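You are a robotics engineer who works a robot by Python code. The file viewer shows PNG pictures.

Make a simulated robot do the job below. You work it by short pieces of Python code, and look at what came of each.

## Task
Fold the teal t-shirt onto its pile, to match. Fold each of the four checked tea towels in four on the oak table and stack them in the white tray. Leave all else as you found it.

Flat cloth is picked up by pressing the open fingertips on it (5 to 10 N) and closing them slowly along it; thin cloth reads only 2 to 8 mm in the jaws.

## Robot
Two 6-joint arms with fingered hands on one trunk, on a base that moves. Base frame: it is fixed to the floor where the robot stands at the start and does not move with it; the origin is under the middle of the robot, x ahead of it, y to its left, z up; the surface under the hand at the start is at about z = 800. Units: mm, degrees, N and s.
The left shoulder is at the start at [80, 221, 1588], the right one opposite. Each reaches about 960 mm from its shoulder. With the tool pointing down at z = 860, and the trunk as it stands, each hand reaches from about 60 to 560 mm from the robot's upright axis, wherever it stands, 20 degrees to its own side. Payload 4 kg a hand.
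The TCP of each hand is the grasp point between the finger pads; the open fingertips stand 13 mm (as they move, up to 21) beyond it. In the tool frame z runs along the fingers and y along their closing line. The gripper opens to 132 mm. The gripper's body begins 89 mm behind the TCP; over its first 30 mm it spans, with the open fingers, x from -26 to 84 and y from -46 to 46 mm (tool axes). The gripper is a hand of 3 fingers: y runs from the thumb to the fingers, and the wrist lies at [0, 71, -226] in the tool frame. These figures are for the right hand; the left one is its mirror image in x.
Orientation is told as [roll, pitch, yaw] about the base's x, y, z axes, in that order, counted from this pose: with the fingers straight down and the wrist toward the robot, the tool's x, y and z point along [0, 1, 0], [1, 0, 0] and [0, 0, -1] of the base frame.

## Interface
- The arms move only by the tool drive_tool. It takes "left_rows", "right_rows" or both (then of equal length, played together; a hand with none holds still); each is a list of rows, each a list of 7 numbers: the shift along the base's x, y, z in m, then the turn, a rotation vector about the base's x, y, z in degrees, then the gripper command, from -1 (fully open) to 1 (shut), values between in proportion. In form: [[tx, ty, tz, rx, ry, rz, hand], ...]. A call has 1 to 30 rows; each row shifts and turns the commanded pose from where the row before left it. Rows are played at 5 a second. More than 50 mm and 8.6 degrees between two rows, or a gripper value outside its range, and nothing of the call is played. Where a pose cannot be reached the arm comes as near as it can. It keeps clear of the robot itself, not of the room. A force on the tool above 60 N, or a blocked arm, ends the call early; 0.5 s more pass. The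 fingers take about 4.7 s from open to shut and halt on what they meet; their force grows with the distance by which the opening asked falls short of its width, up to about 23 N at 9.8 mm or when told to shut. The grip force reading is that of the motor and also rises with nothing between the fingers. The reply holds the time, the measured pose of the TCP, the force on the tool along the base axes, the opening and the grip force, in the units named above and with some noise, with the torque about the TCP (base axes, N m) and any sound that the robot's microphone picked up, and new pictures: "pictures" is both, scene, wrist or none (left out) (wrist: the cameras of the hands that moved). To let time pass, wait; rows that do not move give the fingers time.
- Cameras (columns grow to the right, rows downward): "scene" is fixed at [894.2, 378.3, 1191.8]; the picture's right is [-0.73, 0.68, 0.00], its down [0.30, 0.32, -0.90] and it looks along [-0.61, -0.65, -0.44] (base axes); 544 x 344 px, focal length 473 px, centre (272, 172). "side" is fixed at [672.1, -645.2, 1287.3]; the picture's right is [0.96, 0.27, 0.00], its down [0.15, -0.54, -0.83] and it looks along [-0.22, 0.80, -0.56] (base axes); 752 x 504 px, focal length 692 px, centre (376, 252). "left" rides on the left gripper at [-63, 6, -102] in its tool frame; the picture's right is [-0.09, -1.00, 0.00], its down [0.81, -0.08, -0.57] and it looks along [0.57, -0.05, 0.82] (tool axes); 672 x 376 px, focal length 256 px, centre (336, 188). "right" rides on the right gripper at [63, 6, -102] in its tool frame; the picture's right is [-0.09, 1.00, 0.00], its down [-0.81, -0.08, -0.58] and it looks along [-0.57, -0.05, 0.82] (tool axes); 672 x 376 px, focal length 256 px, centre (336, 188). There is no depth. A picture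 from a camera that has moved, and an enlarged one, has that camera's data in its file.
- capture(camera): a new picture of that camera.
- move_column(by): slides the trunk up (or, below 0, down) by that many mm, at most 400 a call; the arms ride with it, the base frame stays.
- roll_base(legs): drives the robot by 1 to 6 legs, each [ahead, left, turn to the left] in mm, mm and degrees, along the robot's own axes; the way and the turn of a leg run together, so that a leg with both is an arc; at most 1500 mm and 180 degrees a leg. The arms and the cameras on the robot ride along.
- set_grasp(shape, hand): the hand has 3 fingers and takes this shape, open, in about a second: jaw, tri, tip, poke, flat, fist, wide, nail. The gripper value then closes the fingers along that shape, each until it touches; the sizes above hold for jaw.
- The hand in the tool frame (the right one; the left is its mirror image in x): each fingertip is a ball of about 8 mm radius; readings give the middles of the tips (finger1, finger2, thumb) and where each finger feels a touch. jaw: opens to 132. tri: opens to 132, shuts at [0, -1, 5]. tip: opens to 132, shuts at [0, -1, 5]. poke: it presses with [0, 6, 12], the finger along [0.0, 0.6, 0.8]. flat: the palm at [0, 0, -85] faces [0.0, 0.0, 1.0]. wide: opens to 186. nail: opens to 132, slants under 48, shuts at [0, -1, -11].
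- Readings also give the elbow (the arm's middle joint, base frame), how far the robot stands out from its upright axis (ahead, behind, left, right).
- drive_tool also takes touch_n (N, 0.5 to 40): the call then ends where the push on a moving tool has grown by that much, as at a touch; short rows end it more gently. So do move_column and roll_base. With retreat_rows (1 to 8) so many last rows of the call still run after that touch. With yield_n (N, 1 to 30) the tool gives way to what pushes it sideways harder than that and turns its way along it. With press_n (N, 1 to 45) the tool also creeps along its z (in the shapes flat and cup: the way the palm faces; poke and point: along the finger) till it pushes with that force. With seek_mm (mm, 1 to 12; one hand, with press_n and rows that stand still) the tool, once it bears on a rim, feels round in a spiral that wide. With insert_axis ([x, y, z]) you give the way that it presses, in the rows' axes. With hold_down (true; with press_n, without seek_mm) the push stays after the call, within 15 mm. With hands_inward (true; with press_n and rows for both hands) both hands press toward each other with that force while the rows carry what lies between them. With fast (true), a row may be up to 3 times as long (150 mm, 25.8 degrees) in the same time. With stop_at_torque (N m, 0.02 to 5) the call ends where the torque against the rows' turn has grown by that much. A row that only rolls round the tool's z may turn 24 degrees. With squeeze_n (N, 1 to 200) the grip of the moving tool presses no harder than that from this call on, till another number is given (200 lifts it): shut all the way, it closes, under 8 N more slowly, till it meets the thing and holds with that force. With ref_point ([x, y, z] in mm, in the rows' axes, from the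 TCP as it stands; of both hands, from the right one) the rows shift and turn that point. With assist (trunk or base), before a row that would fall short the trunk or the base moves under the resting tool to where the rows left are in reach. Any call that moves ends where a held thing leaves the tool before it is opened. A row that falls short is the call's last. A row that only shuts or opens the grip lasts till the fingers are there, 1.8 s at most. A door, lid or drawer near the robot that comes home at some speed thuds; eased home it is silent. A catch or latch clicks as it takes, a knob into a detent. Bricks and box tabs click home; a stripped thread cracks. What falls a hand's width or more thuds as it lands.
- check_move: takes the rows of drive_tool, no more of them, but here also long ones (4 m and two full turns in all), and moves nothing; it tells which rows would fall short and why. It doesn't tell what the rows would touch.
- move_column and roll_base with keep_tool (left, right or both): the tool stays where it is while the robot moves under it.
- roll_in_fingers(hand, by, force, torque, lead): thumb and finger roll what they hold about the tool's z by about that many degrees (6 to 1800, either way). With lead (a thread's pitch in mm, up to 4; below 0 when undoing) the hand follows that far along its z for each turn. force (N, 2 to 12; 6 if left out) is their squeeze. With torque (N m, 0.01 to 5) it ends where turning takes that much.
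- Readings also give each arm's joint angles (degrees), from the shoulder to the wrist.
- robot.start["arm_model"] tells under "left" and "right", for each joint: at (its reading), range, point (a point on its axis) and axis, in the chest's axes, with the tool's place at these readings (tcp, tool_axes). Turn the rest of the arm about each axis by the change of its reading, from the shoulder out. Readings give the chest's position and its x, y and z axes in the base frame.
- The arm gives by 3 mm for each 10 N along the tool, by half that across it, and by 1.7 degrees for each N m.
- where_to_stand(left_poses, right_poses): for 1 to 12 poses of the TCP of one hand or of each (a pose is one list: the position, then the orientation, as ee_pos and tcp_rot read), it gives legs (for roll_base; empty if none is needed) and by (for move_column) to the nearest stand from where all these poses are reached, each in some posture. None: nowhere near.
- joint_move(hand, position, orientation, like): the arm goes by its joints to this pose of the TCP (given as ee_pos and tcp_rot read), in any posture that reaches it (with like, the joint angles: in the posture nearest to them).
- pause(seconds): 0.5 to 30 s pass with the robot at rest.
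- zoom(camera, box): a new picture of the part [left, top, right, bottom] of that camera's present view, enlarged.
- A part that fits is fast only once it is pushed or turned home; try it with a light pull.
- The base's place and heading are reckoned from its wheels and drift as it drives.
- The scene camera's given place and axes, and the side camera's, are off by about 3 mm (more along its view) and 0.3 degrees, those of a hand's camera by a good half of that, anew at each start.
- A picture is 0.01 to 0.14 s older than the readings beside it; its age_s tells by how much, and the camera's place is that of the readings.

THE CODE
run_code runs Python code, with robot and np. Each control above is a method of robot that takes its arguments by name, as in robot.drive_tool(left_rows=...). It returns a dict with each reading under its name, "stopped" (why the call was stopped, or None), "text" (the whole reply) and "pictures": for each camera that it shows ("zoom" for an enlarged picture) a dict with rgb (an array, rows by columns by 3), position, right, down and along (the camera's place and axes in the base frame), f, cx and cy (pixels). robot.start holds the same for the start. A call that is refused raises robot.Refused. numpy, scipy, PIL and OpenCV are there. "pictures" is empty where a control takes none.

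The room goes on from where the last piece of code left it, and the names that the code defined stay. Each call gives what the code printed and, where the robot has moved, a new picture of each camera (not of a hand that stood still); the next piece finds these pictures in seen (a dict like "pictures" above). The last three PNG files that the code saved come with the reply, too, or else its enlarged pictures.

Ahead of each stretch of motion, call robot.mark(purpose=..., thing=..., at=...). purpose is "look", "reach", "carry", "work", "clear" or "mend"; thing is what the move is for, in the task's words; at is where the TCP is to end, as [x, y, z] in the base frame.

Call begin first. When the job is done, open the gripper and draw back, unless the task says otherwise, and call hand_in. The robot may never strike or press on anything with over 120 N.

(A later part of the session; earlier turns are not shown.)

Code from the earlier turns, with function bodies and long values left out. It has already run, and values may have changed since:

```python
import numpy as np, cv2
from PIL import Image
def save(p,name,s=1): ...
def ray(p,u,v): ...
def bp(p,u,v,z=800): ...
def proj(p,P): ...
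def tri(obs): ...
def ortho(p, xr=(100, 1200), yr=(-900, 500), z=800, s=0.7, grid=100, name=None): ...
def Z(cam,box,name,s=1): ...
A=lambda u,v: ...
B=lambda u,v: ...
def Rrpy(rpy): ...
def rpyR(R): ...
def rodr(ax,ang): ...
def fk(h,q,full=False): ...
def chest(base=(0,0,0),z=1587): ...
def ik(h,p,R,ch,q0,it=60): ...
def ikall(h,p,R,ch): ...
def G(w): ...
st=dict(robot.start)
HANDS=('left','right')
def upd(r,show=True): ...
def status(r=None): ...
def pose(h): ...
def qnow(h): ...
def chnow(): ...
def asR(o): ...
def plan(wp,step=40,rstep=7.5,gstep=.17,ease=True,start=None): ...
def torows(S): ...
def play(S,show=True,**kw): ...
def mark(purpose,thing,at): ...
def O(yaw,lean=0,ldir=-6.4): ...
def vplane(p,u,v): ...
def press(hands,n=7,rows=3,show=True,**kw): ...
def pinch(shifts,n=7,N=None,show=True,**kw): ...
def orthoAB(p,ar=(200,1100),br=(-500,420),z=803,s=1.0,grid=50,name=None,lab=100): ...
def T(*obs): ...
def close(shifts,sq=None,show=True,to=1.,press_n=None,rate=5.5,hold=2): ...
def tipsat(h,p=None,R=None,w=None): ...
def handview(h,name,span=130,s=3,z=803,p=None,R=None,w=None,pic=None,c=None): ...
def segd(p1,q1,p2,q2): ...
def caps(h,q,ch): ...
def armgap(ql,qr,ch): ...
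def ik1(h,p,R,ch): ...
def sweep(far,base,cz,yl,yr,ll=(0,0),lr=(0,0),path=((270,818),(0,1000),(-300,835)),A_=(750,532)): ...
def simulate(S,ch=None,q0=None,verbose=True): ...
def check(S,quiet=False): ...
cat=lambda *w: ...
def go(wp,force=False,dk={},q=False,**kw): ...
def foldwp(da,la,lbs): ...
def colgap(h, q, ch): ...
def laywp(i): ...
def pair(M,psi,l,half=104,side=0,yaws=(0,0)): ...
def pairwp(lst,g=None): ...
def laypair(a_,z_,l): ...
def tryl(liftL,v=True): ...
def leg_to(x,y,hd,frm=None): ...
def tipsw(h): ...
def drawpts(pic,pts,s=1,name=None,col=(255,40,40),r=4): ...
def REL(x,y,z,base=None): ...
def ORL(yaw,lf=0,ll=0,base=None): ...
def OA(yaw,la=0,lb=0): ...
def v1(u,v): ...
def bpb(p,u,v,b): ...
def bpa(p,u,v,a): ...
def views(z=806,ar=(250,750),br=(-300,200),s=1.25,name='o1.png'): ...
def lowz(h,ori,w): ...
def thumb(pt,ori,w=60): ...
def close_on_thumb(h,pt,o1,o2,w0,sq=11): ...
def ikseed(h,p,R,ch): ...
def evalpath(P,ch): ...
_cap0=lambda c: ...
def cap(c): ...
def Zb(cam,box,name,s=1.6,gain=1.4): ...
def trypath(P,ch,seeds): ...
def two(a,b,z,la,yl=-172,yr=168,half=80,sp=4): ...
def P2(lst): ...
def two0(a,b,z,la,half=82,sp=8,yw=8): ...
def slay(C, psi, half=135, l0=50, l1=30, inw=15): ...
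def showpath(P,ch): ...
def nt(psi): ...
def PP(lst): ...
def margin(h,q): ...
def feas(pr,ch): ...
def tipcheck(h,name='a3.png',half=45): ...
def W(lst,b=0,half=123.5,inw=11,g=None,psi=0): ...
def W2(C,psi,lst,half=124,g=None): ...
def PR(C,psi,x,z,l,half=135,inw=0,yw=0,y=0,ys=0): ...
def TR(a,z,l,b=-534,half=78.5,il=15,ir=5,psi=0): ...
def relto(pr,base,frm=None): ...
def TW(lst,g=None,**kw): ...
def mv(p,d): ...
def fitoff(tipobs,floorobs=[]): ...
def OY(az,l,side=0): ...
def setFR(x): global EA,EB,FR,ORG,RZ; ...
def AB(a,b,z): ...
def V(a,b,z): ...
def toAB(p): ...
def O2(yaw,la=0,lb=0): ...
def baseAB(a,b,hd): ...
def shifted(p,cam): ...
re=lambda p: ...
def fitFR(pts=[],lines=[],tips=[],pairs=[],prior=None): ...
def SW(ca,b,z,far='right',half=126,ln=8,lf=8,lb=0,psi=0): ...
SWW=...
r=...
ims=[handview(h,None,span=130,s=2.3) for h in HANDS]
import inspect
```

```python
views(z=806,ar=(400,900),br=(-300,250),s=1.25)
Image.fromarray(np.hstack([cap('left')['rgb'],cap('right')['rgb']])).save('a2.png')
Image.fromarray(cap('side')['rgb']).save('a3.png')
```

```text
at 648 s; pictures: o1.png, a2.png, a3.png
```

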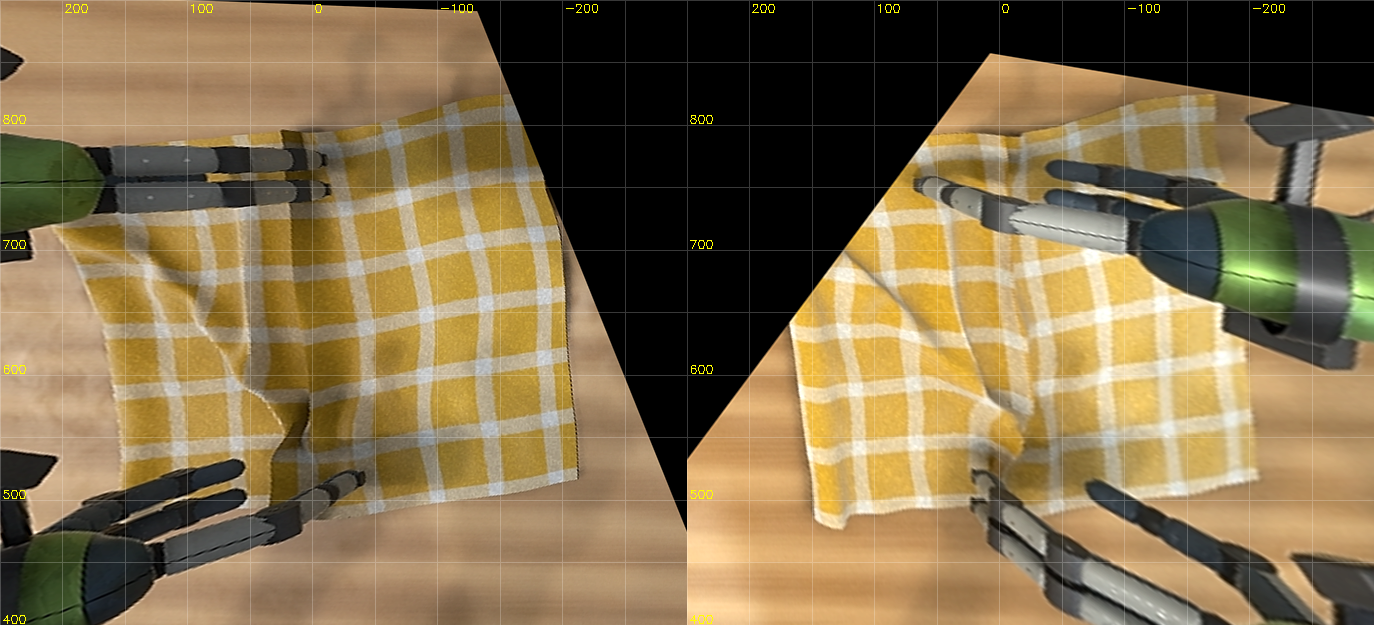

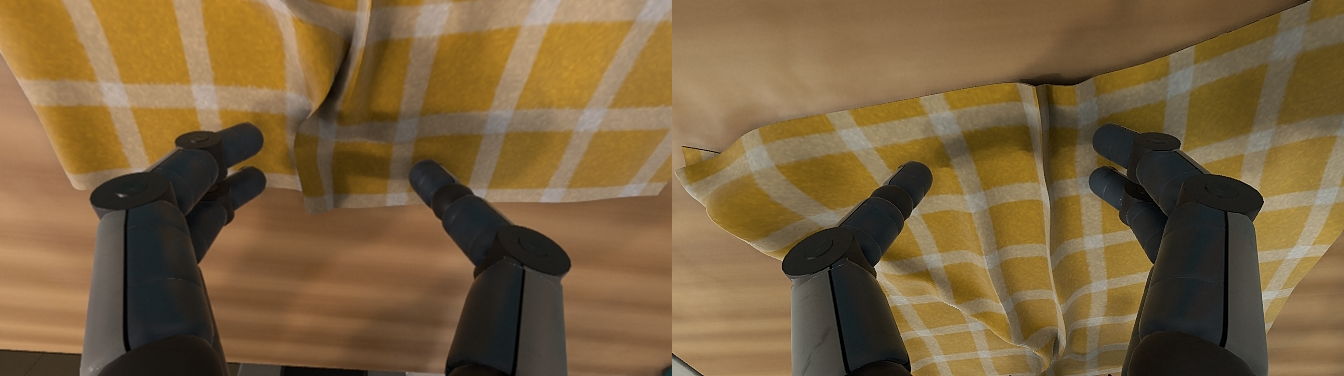

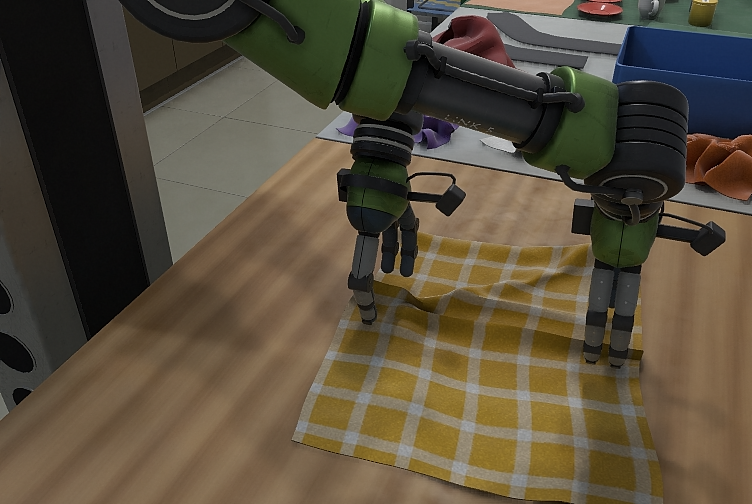

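```python
pl=pose('left'); pr_=pose('right')
mark('reach','yellow tea towel',(pl[0][0],pl[0][1],816))
r=go({'left':[(np.array([pl[0][0],pl[0][1],819.]),pl[1],None)],'right':[(np.array([pr_[0][0],pr_[0][1],819.]),pr_[1],None)]},q=True)
press(HANDS,7,rows=3)
close({'left':[0,0,0],'right':[0,0,0]},sq=12,press_n=7)
Image.fromarray(np.hstack([cap('left')['rgb'],cap('right')['rgb']])).save('a2.png')
views(z=806,ar=(400,900),br=(-300,250),s=1.25)
```

```text
t 649.0 stopped None base [220.1, -79.5, -8.5] chest [223.0, -79.4, 1536.8]
  left [524.2, -106.1, 818.9] [-2.7, -0.5, 81.9] F [-0.1, -0.2, 0.8] w 71.6 gf 0.1 q [-32. -17.  92.  38. -56. 106.]
  right [760.8, -110.8, 819.1] [4.1, -1.1, -98.0] F [0.2, -0.6, -0.2] w 80.6 gf 0.0 q [-24.  23.  46.  42. -55.  92.]
    left joints allow a turn about the tool's z of [310.0, -40.0]
    right joints allow a turn about the tool's z of [50.0, -30.0]
t 650.3 stopped None base [220.0, -79.5, -8.5] chest [220.3, -79.3, 1537.1]
  left [524.3, -106.4, 815.0] [-2.8, -0.7, 82.0] F [-0.5, 0.5, 5.8] w 72.0 gf 0.0 q [-32. -16.  91.  38. -56. 105.]
  right [761.4, -110.3, 815.4] [4.1, -0.7, -97.9] F [-3.0, -0.9, 11.1] w 79.7 gf 0.0 q [-24.  24.  43.  43. -54.  90.]
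    left_mean force [-0.02, 0.37, 3.01]
    left_touch [None, None, [5.1, -48.6, 13.5]]
    right_mean force [-1.2, -0.77, 4.98]
    right_touch [None, None, [-5.2, -51.9, 13.4]]
    left joints allow a turn about the tool's z of [310.0, -40.0]
    right joints allow a turn about the tool's z of [50.0, -30.0]
t 656.6 stopped None base [220.1, -79.5, -8.5] chest [221.5, -79.0, 1536.9]
  left [525.8, -106.3, 813.5] [-2.8, -0.5, 82.0] F [0.1, 1.4, 6.7] w 12.1 gf 11.9 q [-32. -16.  91.  39. -56. 104.]
  right [761.7, -110.3, 813.4] [4.1, -0.8, -97.9] F [-0.6, 0.2, 6.3] w 13.0 gf 12.0 q [-24.  24.  42.  43. -54.  90.]
    left_mean force [0.23, 1.25, 6.67]
    right_mean force [-0.36, -1.21, 6.55]
    left joints allow a turn about the tool's z of [310.0, -40.0]
    right joints allow a turn about the tool's z of [50.0, -30.0]
  tips left [[-12.9, 10.0, 4.1], [12.2, 10.0, 3.2], [0.2, -7.4, 0.0]]
  tips right [[12.4, 10.3, 3.5], [-11.3, 9.9, 2.7], [0.0, -8.7, 0.8]]
at 657 s; pictures: scene, right, left, side, a2.png, o1.png
```

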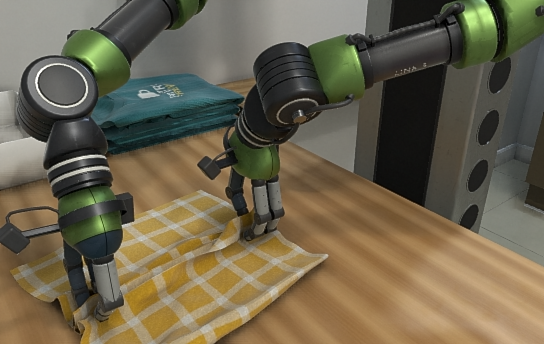

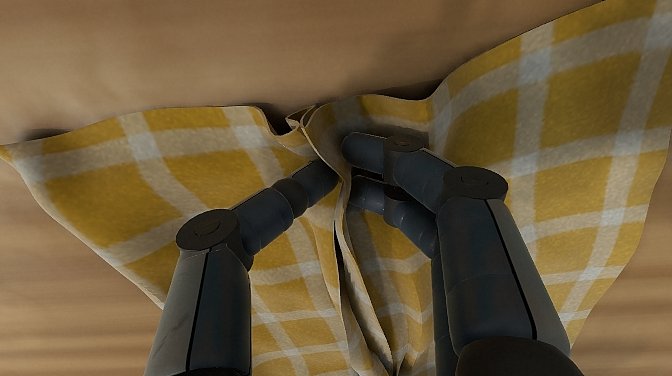

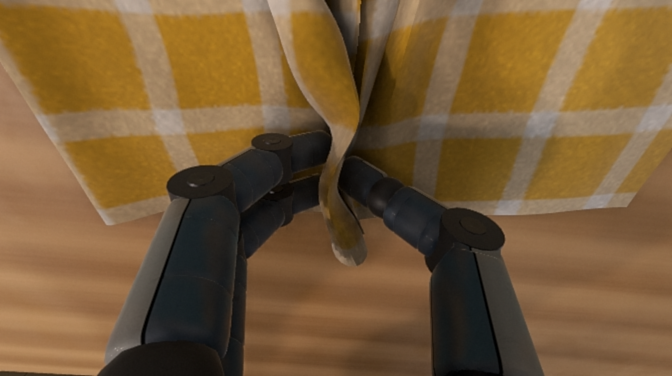

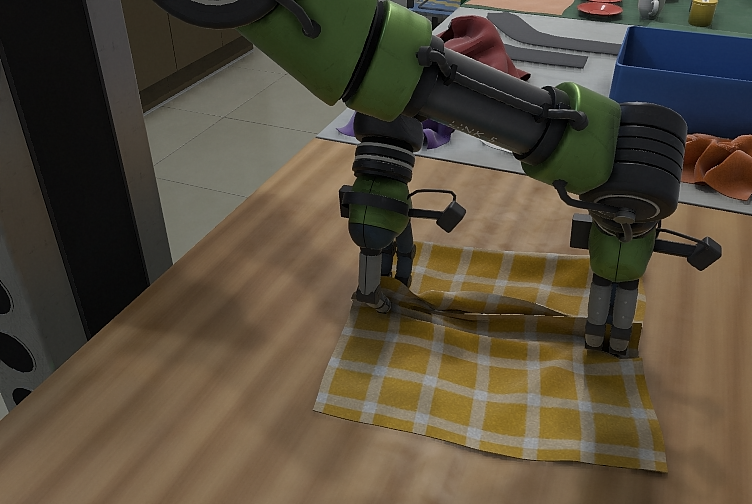

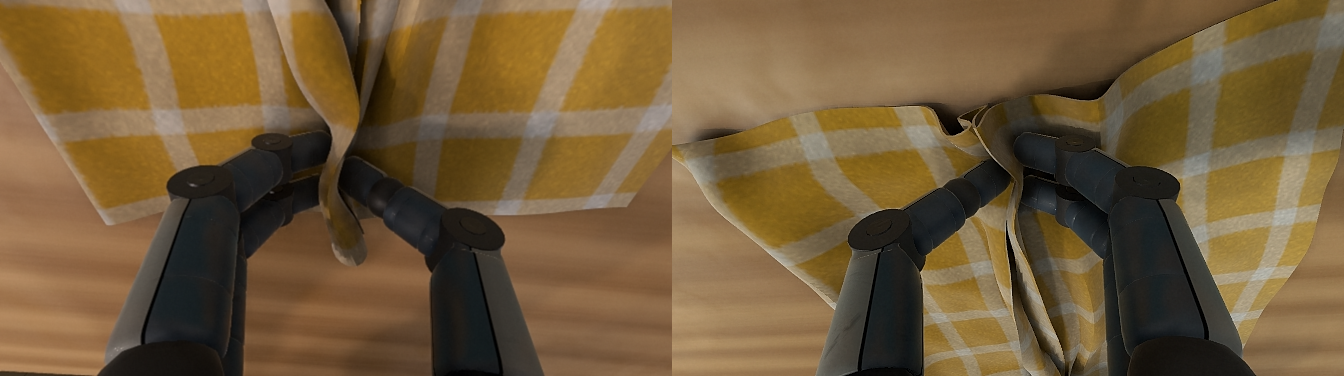

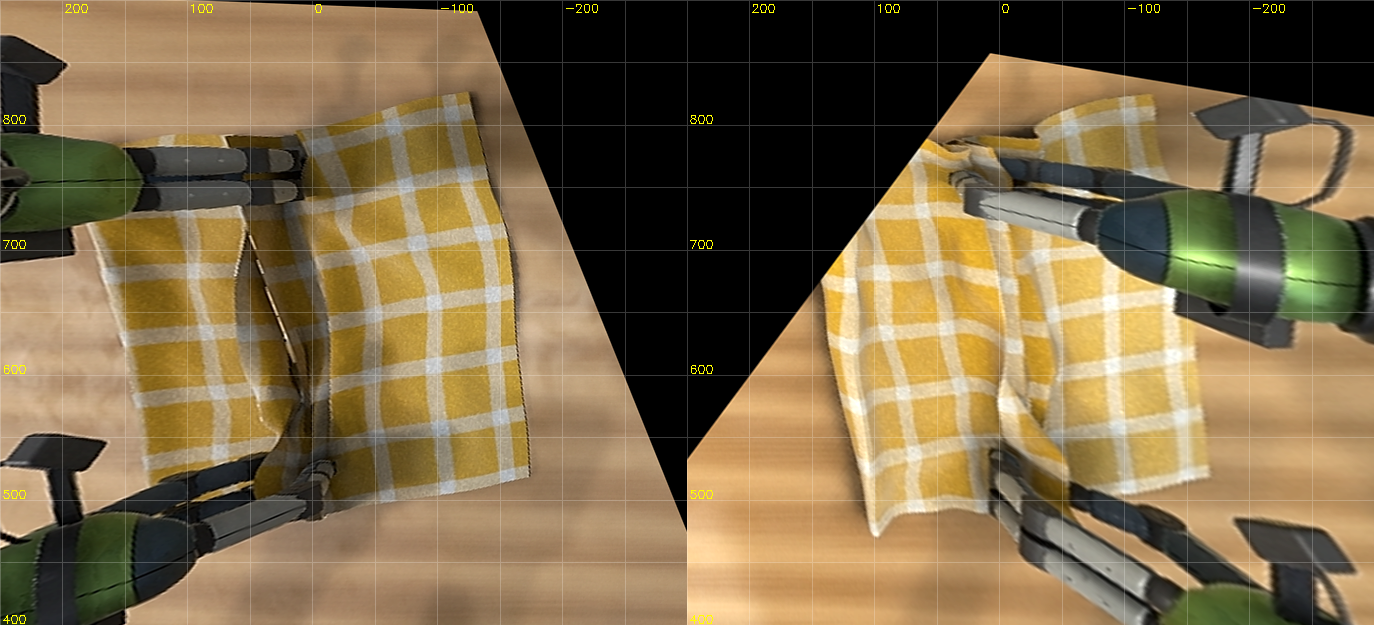

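```python
w=SWW([(646,14,835,4,5,0)],half=118,psi=6); w2=SWW([(646,14,880,10,12,0)],half=118,psi=2)
mark('work','yellow tea towel',SW(640,25,1055,half=118)['left'][0])
r=go(cat(w,w2),q=True,step=25)
if r and not r['stopped']:
    upd(robot.move_column(by=50))
    print(st['left_gripper_width'],st['right_gripper_width'])
    r=go(SWW([(643,20,990,20,20,0),(640,25,1055,27,25,0)],half=118),q=True,step=30)
Image.fromarray(np.hstack([cap('left')['rgb'],cap('right')['rgb']])).save('a2.png')
```

```text
t 658.0 stopped None base [220.1, -79.5, -8.5] chest [222.6, -79.4, 1536.8]
  left [525.6, -95.4, 877.2] [-10.0, 0.2, 83.5] F [0.4, 0.2, 0.0] w 11.5 gf 12.4 q [-34. -24. 107.  33. -55. 110.]
  right [760.9, -123.1, 877.4] [11.8, 0.1, -96.6] F [-0.2, 0.0, -0.9] w 8.5 gf 11.7 q [-24.  13.  70.  38. -61.  96.]
    left joints allow a turn about the tool's z of [100.0, -30.0]
    right joints allow a turn about the tool's z of [50.0, -290.0]
t 659.4 stopped None base [220.1, -79.5, -8.5] chest [222.7, -79.3, 1586.8]
  left [526.1, -95.6, 927.2] [-10.0, 0.2, 83.5] F [0.5, 0.3, 0.5] w 11.5 gf 11.4 q [-34. -24. 107.  33. -55. 110.]
  right [760.7, -122.7, 926.8] [11.8, 0.0, -96.6] F [0.2, -0.4, -1.1] w 8.3 gf 12.5 q [-24.  13.  70.  38. -61.  96.]
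11.5 8.3
t 661.4 stopped None base [220.1, -79.5, -8.5] chest [222.2, -79.2, 1586.9]
  left [523.1, -79.7, 1055.3] [-26.9, -0.1, 81.8] F [0.5, 0.1, 0.3] w 11.3 gf 11.7 q [-43. -35. 131.  17. -52. 118.]
  right [756.2, -114.5, 1054.8] [25.0, 0.2, -98.0] F [-0.9, 0.2, -0.5] w 5.6 gf 11.9 q [-28.   4.  99.  27. -66. 106.]
    left joints allow a turn about the tool's z of [80.0, -30.0]
    right joints allow a turn about the tool's z of [50.0, -80.0]
at 662 s; pictures: scene, right, left, side, a2.png
```

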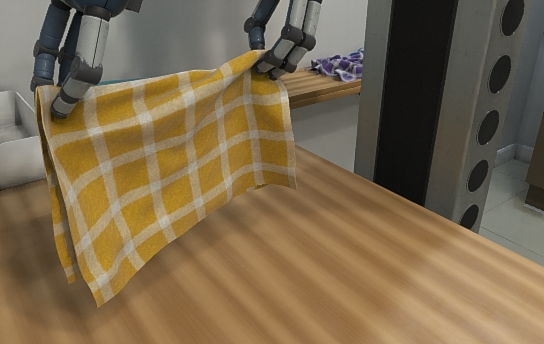

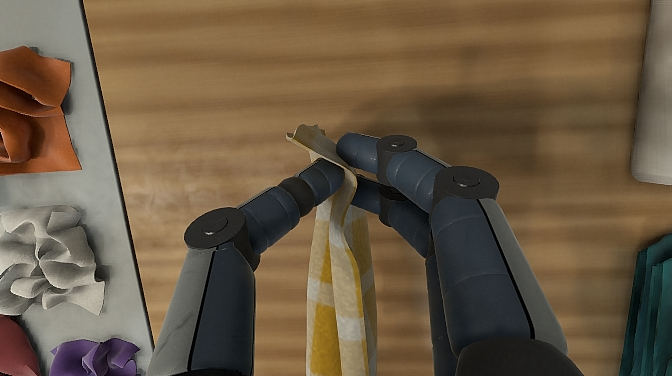

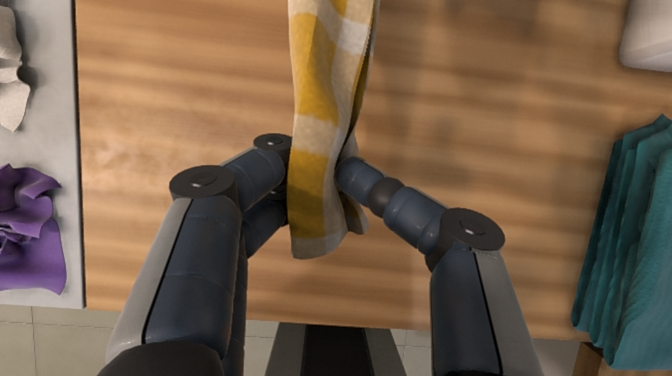

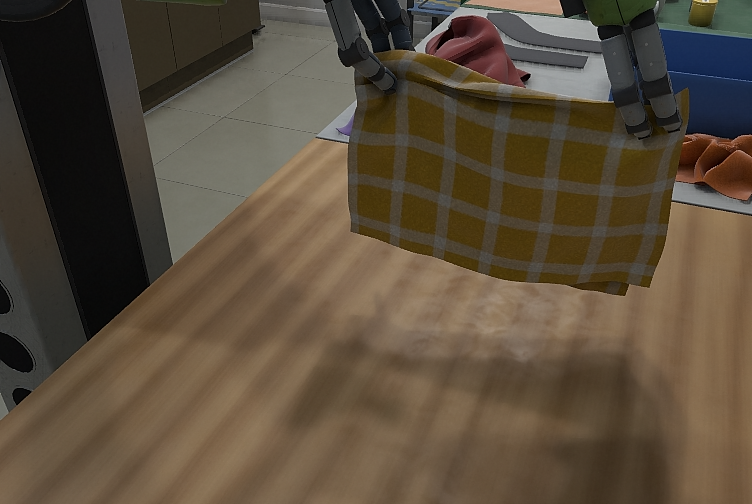

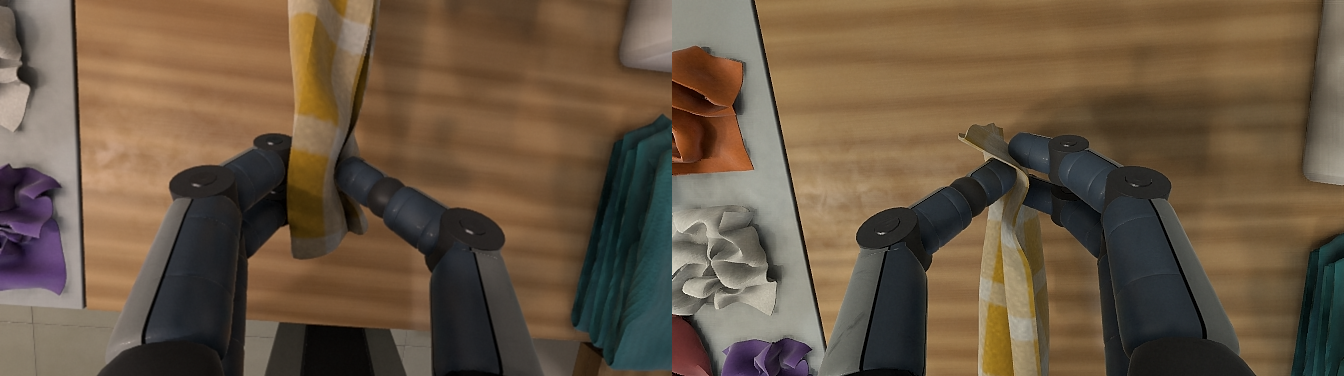

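```python
z1=Zb('side',[320,20,720,320],'a1.png',s=1.3,gain=1.6)
z2=Zb('scene',[10,30,330,320],'a2.png',s=1.3,gain=1.1)
print(z1['rgb'].shape,z2['rgb'].shape)
```

```text
(655, 978, 3) (447, 707, 3)
at 663 s; pictures: a1.png, a2.png
```

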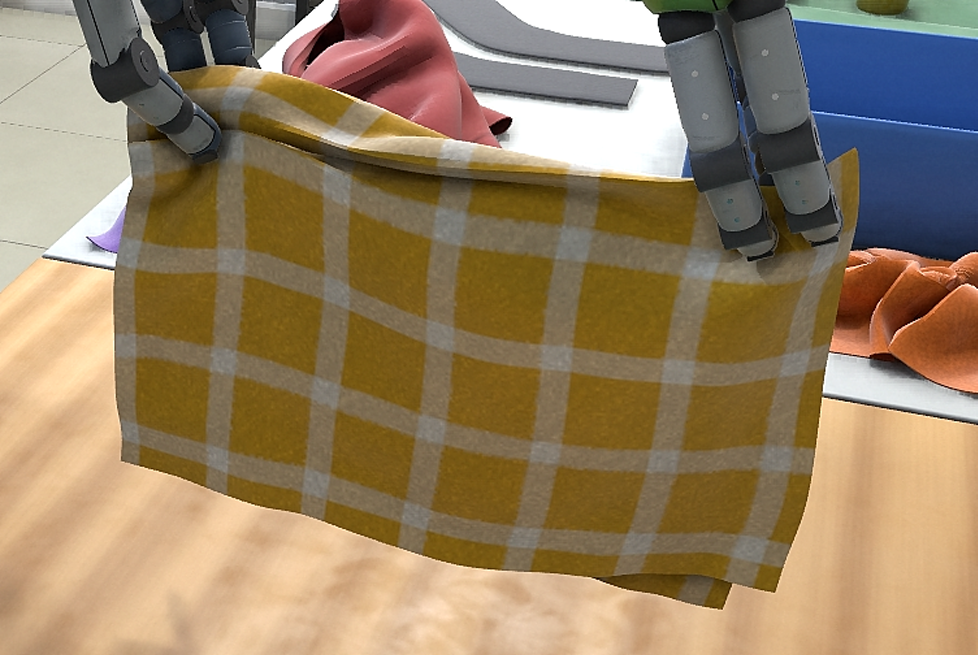

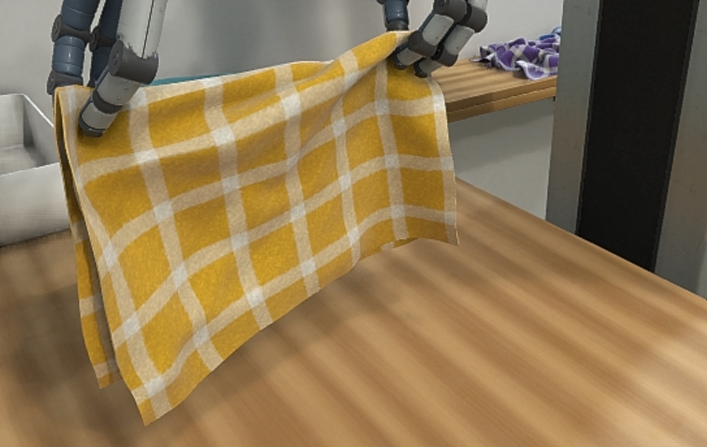

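```python
print('far +b',T((z1,724,609),(z2,145,427)))
print('far -b',T((z1,775,592),(z2,101,389)))
print('near -b',T((z1,122,461),(z2,458,245)))
print('near -b alt',T((z1,122,461),(z2,420,238)))
print('far top',T((z1,857,148),(z2,57,87)))
for h in HANDS: print(h,toAB(pose(h)[0]))
def onb(p,u,v,b):
    o,d=ray(p,u,v); o2=toAB(o); d2=toAB(o+d)-o2; t=(b-o2[1])/d2[1]; return (o2+t*d2).round(0)
for b in (10,25,40): print(b,onb(z1,122,461,b),onb(z2,458,245,b))
```

```text
far +b (array([769. ,  56. , 843.5]), [(-2.8, -1.0), (-2.1, 0.8)])
far -b (array([787.2,  36.6, 872.6]), [(-2.8, -0.8), (-2.0, 0.7)])
near -b (array([470.3,  27.2, 874.4]), [(-3.0, -3.7), (-1.8, 2.0)])
near -b alt (array([487.6,   2.8, 884.5]), [(9.0, 10.7), (5.0, -5.5)])
far top (array([ 772.9,   38.9, 1078. ]), [(-3.2, -1.1), (-2.4, 0.7)])
left [ 522.    25.5 1055.3]
right [ 757.7   24.6 1054.8]
10 [480.  10. 884.] [454.  10. 864.]
25 [473.  25. 874.] [466.  25. 874.]
40 [466.  40. 864.] [479.  40. 885.]
at 663 s; pictures: none, as the robot has not moved
```

```python
a=Zb('left',[220,0,440,280],'a1.png',s=1.3,gain=1.3)
b=Zb('side',[335,30,515,150],'a2.png',s=1.2,gain=1.8)
c=Zb('scene',[170,25,310,125],'a3.png',s=1.5,gain=1.1)
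```

```text
at 663 s; pictures: a1.png, a2.png, a3.png
```

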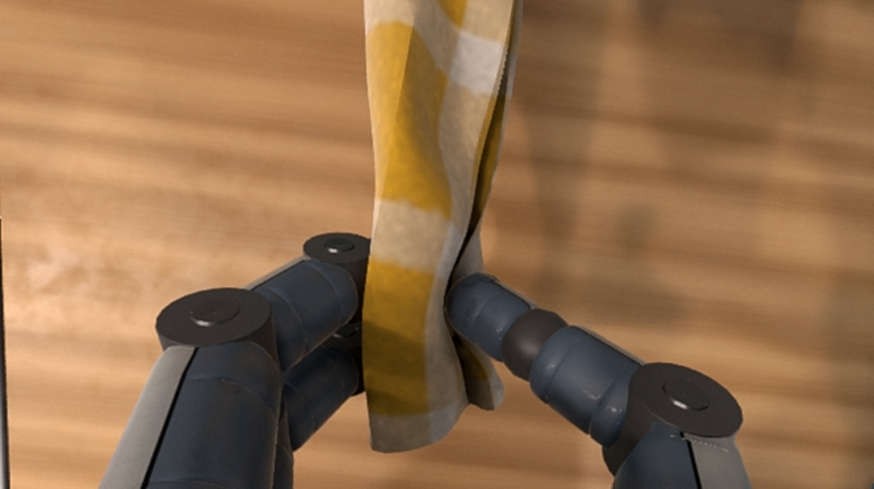

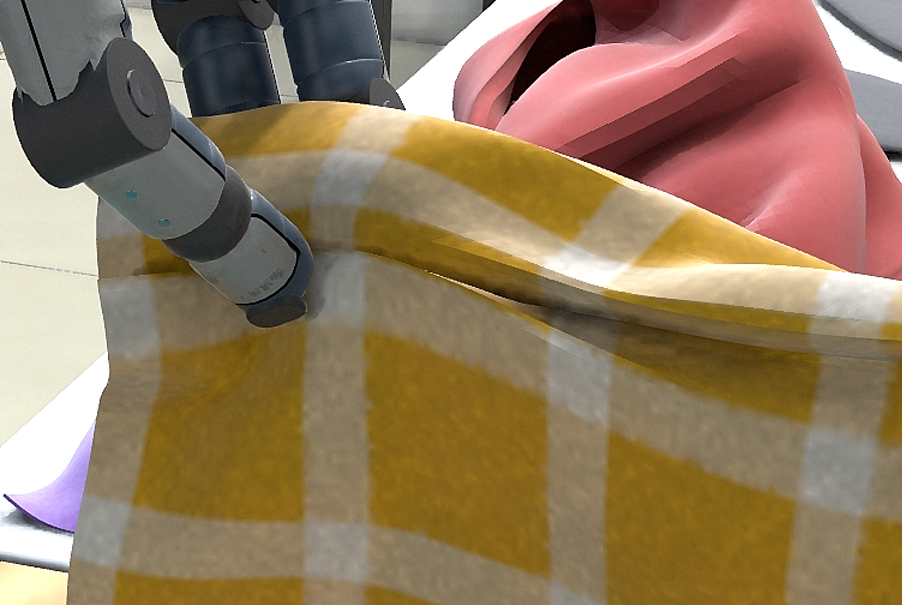

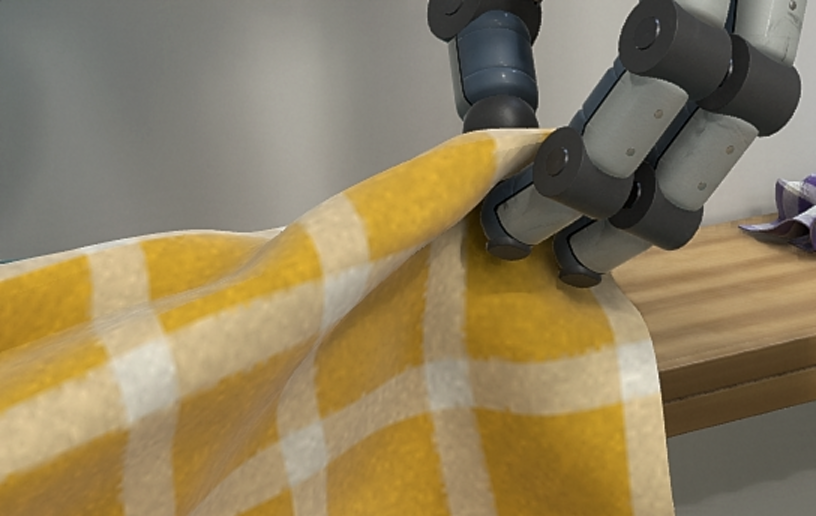

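```python
ch=chnow()
for b0 in (30,60,100):
    L=[(636,b0,1020,25,23,3),(633,b0-90,930,18,15,12),(632,b0-180,840,12,13,18),(632,b0-210,826,10,13,18)]
    print(b0,[feas(SW(ca,b,z,ln=ln,lf=lf,lb=lb,half=118),ch) for ca,b,z,ln,lf,lb in L], feas(PR((622,b0-120),0,0,820,1.5,half=77.5,inw=10),ch),feas(PR((622,b0-120),0,25,975,27,half=77.5,inw=10),ch))
    S=plan(SWW(L,half=118),step=22); print(simulate(S,verbose=False)[0],check(S,quiet=True))
```

```text
30 [(86, 129, 21), (65, 127, 30), (54, 113, 21), (57, 118, 21)] (13, 158, 12) (12, 87, 8)
True True
60 [(88, 118, 20), (85, 128, 34), (63, 110, 23), (63, 118, 23)] (13, 157, 13) (12, 92, 9)
True True
100 [(87, 94, 19), (101, 128, 40), (75, 110, 27), (72, 112, 26)] (13, 158, 15) (12, 100, 10)
True True
at 663 s; pictures: scene, side
```

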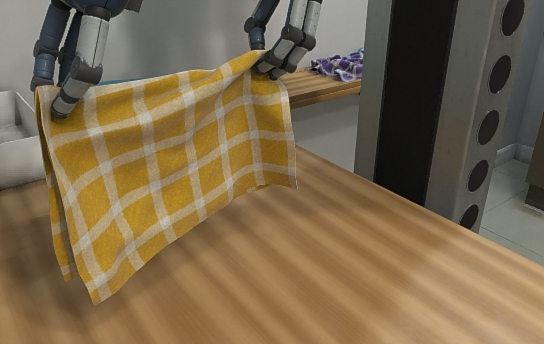

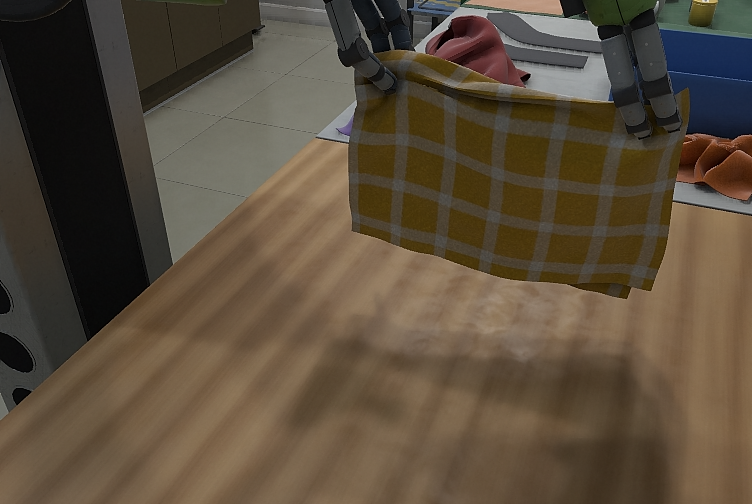

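```python
L=[(637,14,1015,25,23,3),(634,-70,931,18,15,12),(632,-160,843,12,13,18),(632,-195,827,10,13,18)]
mark('work','yellow tea towel',SW(632,-195,827,half=118)['left'][0])
r=go(SWW(L,half=118),q=True,step=22)
views(z=806,ar=(400,900),br=(-330,170),s=1.3)
```

```text
t 667.1 stopped None base [220.1, -79.5, -8.5] chest [222.7, -81.8, 1586.9]
  left [482.8, -297.9, 826.8] [-10.4, -18.1, 83.5] F [0.2, 0.8, 0.5] w 11.3 gf 12.2 q [-67.  16.  50.   0. -42. 154.]
  right [716.7, -330.8, 827.0] [13.5, 17.6, -96.5] F [0.1, 0.5, 0.2] w 5.6 gf 11.9 q [ 13.  17.  39.  62. -75.  44.]
    left joints allow a turn about the tool's z of [60.0, -10.0]
    right joints allow a turn about the tool's z of [60.0, -180.0]
at 667 s; pictures: scene, right, left, side, o1.png
```

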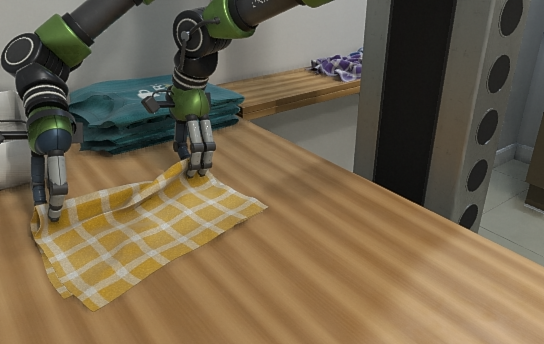

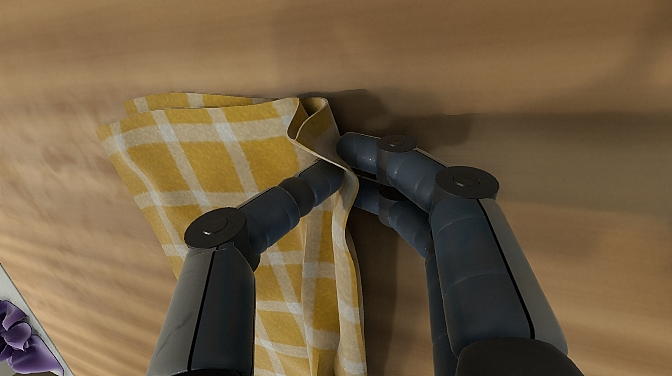

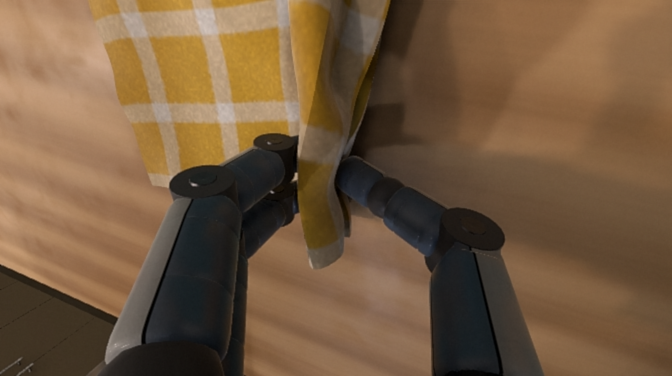

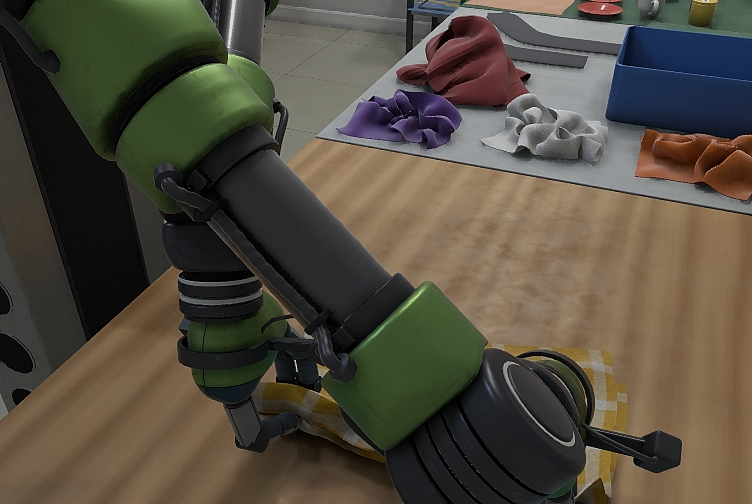

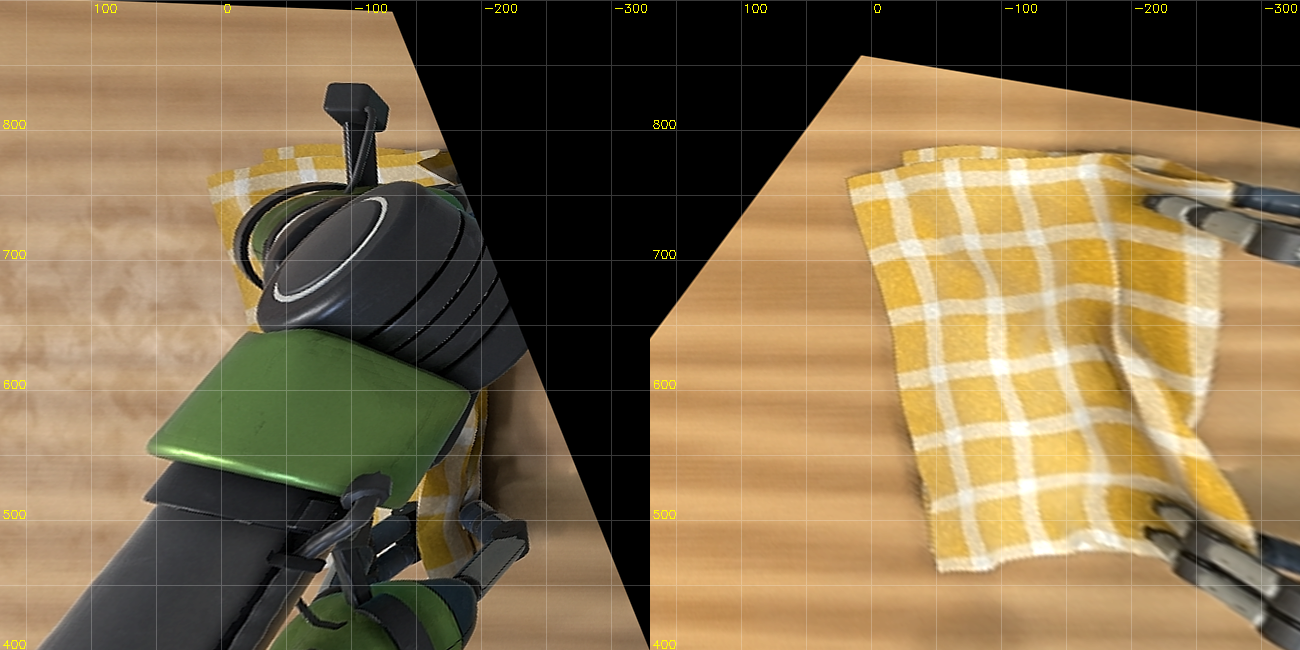

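```python
mark('clear','yellow tea towel',SW(632,-235,900,half=118)['left'][0])
w=cat(SWW([(632,-197,826,10,13,18)],half=118,g=G(26)),SWW([(632,-235,836,10,13,18),(632,-245,870,11,13,14),(632,-225,905,14,14,8)],half=118,g=G(34)))
r=go(w,q=True,step=16)
views(z=806,ar=(400,900),br=(-330,170),s=1.3)
```

```text
NOT PLAYED
left n 11 maxerr 0.1@6 qmin [-69.   7.  41.   0. -47. 152.] qmax [-67.  23.  74.   1. -39. 155.] dq 7 elbow z 1220
right n 11 maxerr 0.2@0 qmin [ 12.   6.  35.  50. -83.  41.] qmax [ 18.  20.  72.  63. -75.  63.] dq 9 elbow z 1218
  arm gap -5@11
every row is in reach
at 667 s; pictures: scene, side, o1.png
```

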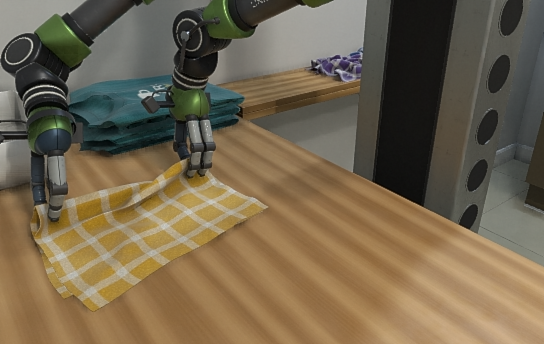

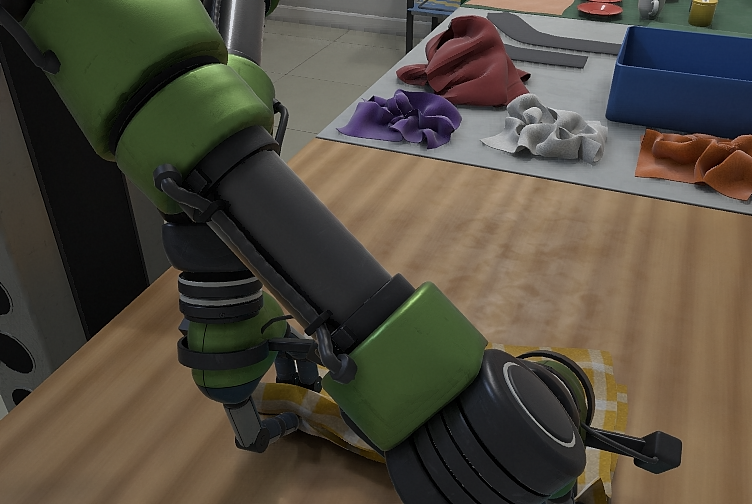

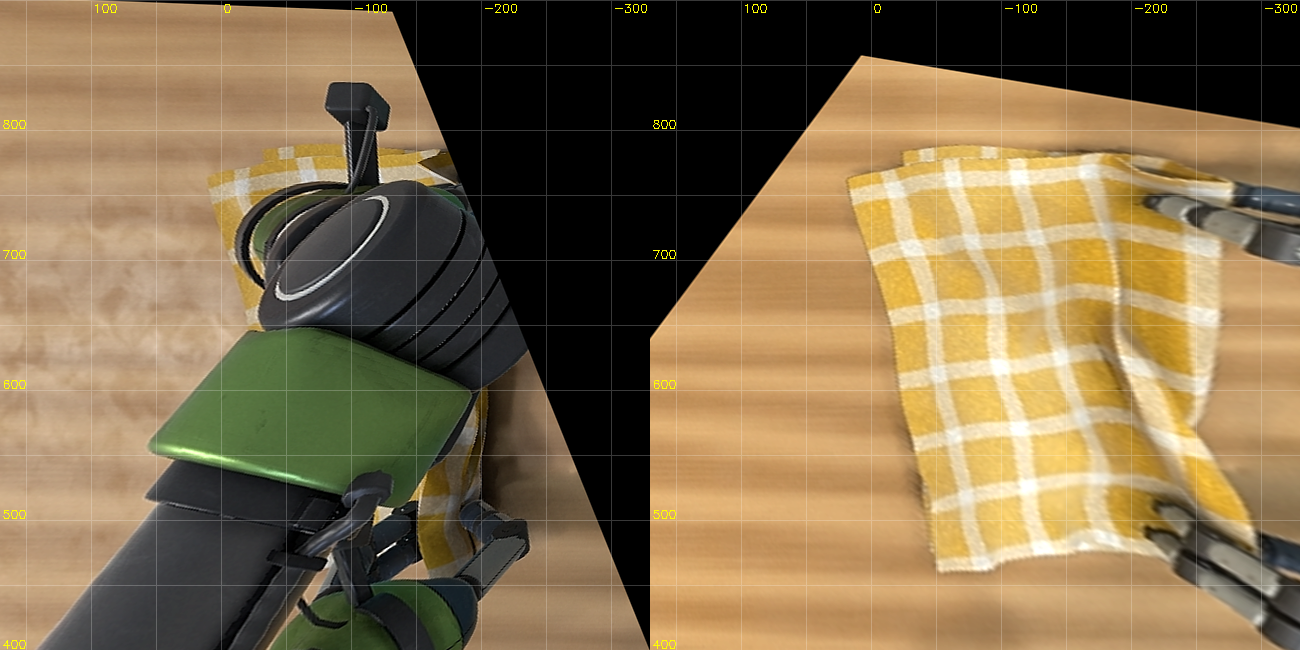

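```python
w=cat(SWW([(632,-197,826,10,13,18)],half=118,g=G(26)),SWW([(632,-235,836,10,13,18)],half=118,g=G(34)),SWW([(632,-243,876,13,11,18)],half=122,g=G(34)))
r=go(w,q=True,step=16)
views(z=806,ar=(400,900),br=(-330,170),s=1.3)
```

```text
t 670.6 stopped None base [220.1, -79.5, -8.5] chest [222.6, -82.2, 1586.9]
  left [472.8, -343.2, 875.7] [-13.3, -17.5, 83.7] F [-0.3, 0.2, -0.2] w 33.3 gf 0.2 q [-71.  18.  55.  -4. -48. 158.]
  right [714.5, -378.3, 876.3] [11.5, 18.3, -96.1] F [0.2, -0.1, 0.0] w 33.1 gf 0.0 q [ 19.  15.  52.  58. -87.  52.]
    left joints allow a turn about the tool's z of [10.0, 0.0]
    right joints allow a turn about the tool's z of [10.0, -140.0]
at 671 s; pictures: scene, right, left, side, o1.png
```

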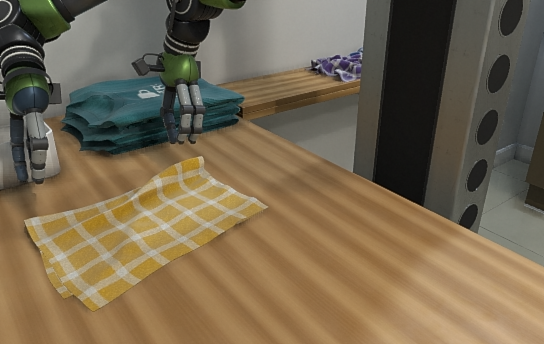

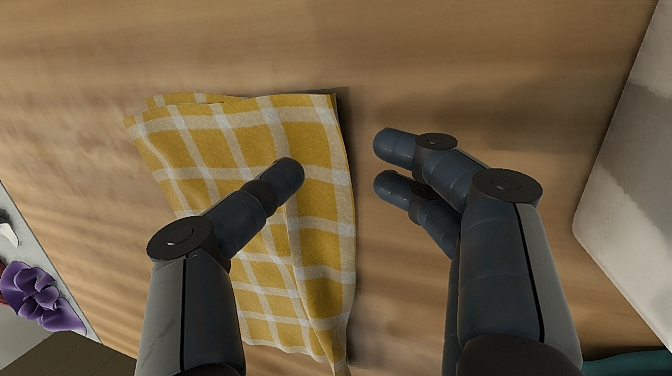

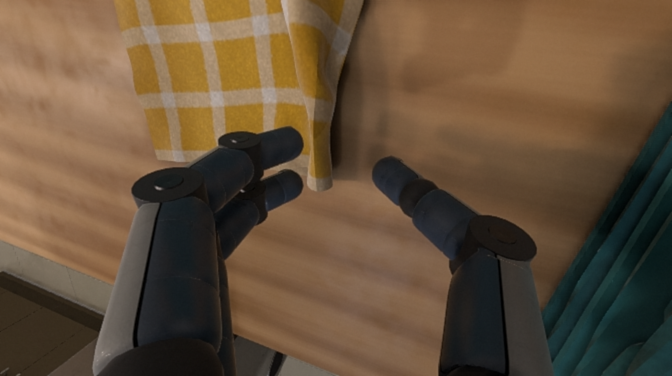

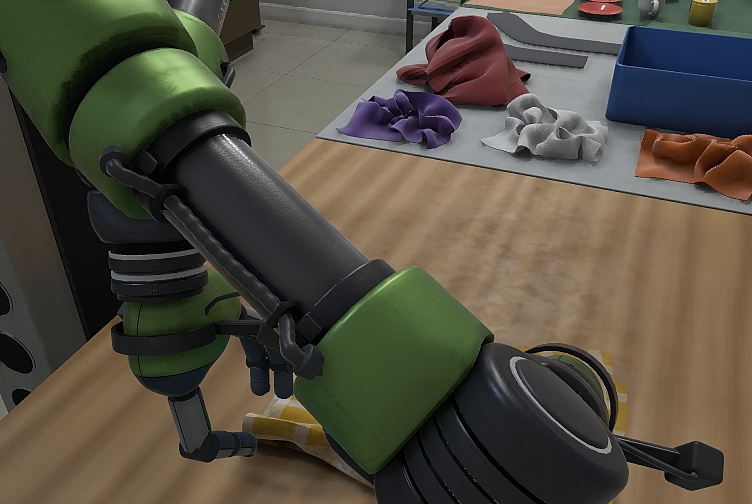

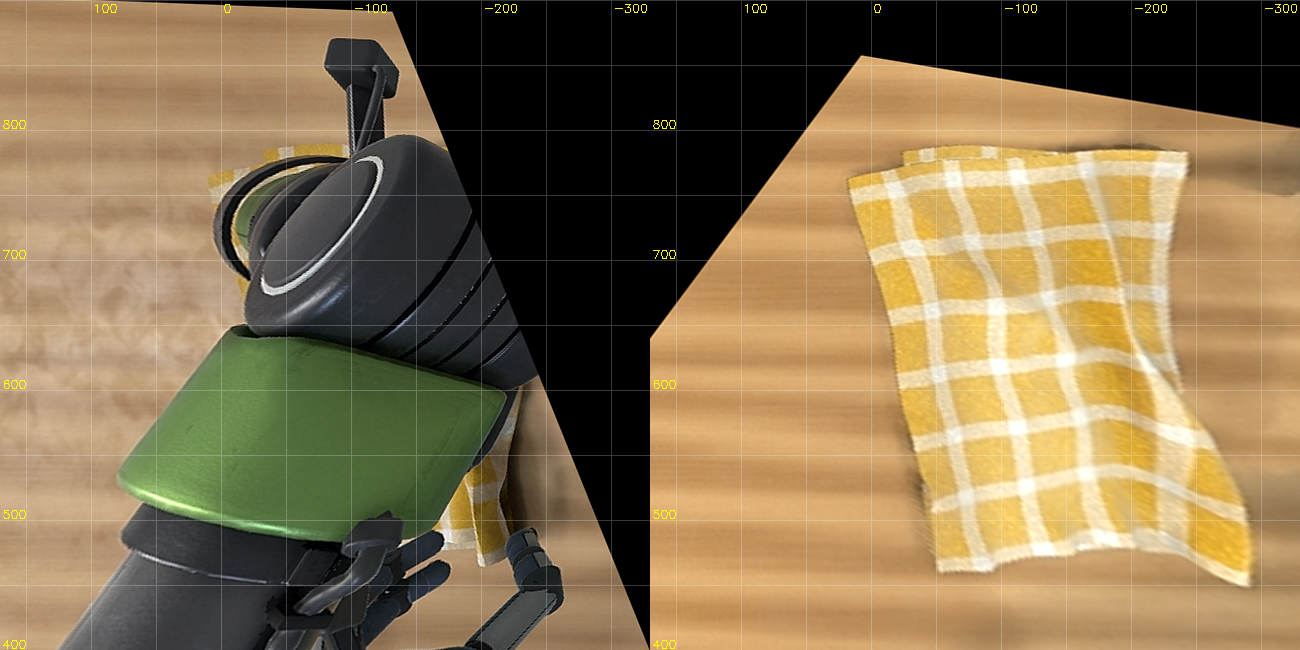

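```python
z2=Zb('scene',[10,145,280,320],'a1.png',s=1.9,gain=1.1)
pr=cap('right'); pl=cap('left')
Image.fromarray(np.hstack([orthoAB(pr,z=805,ar=(420,840),br=(-300,60),s=1.8,lab=50),orthoAB(pl,z=805,ar=(420,840),br=(-300,60),s=1.8,lab=50)])).save('a2.png')
z3=Zb('side',[225,370,385,480],'a3.png',s=1.,gain=2)
```

```text
at 671 s; pictures: a1.png, a2.png, a3.png
```

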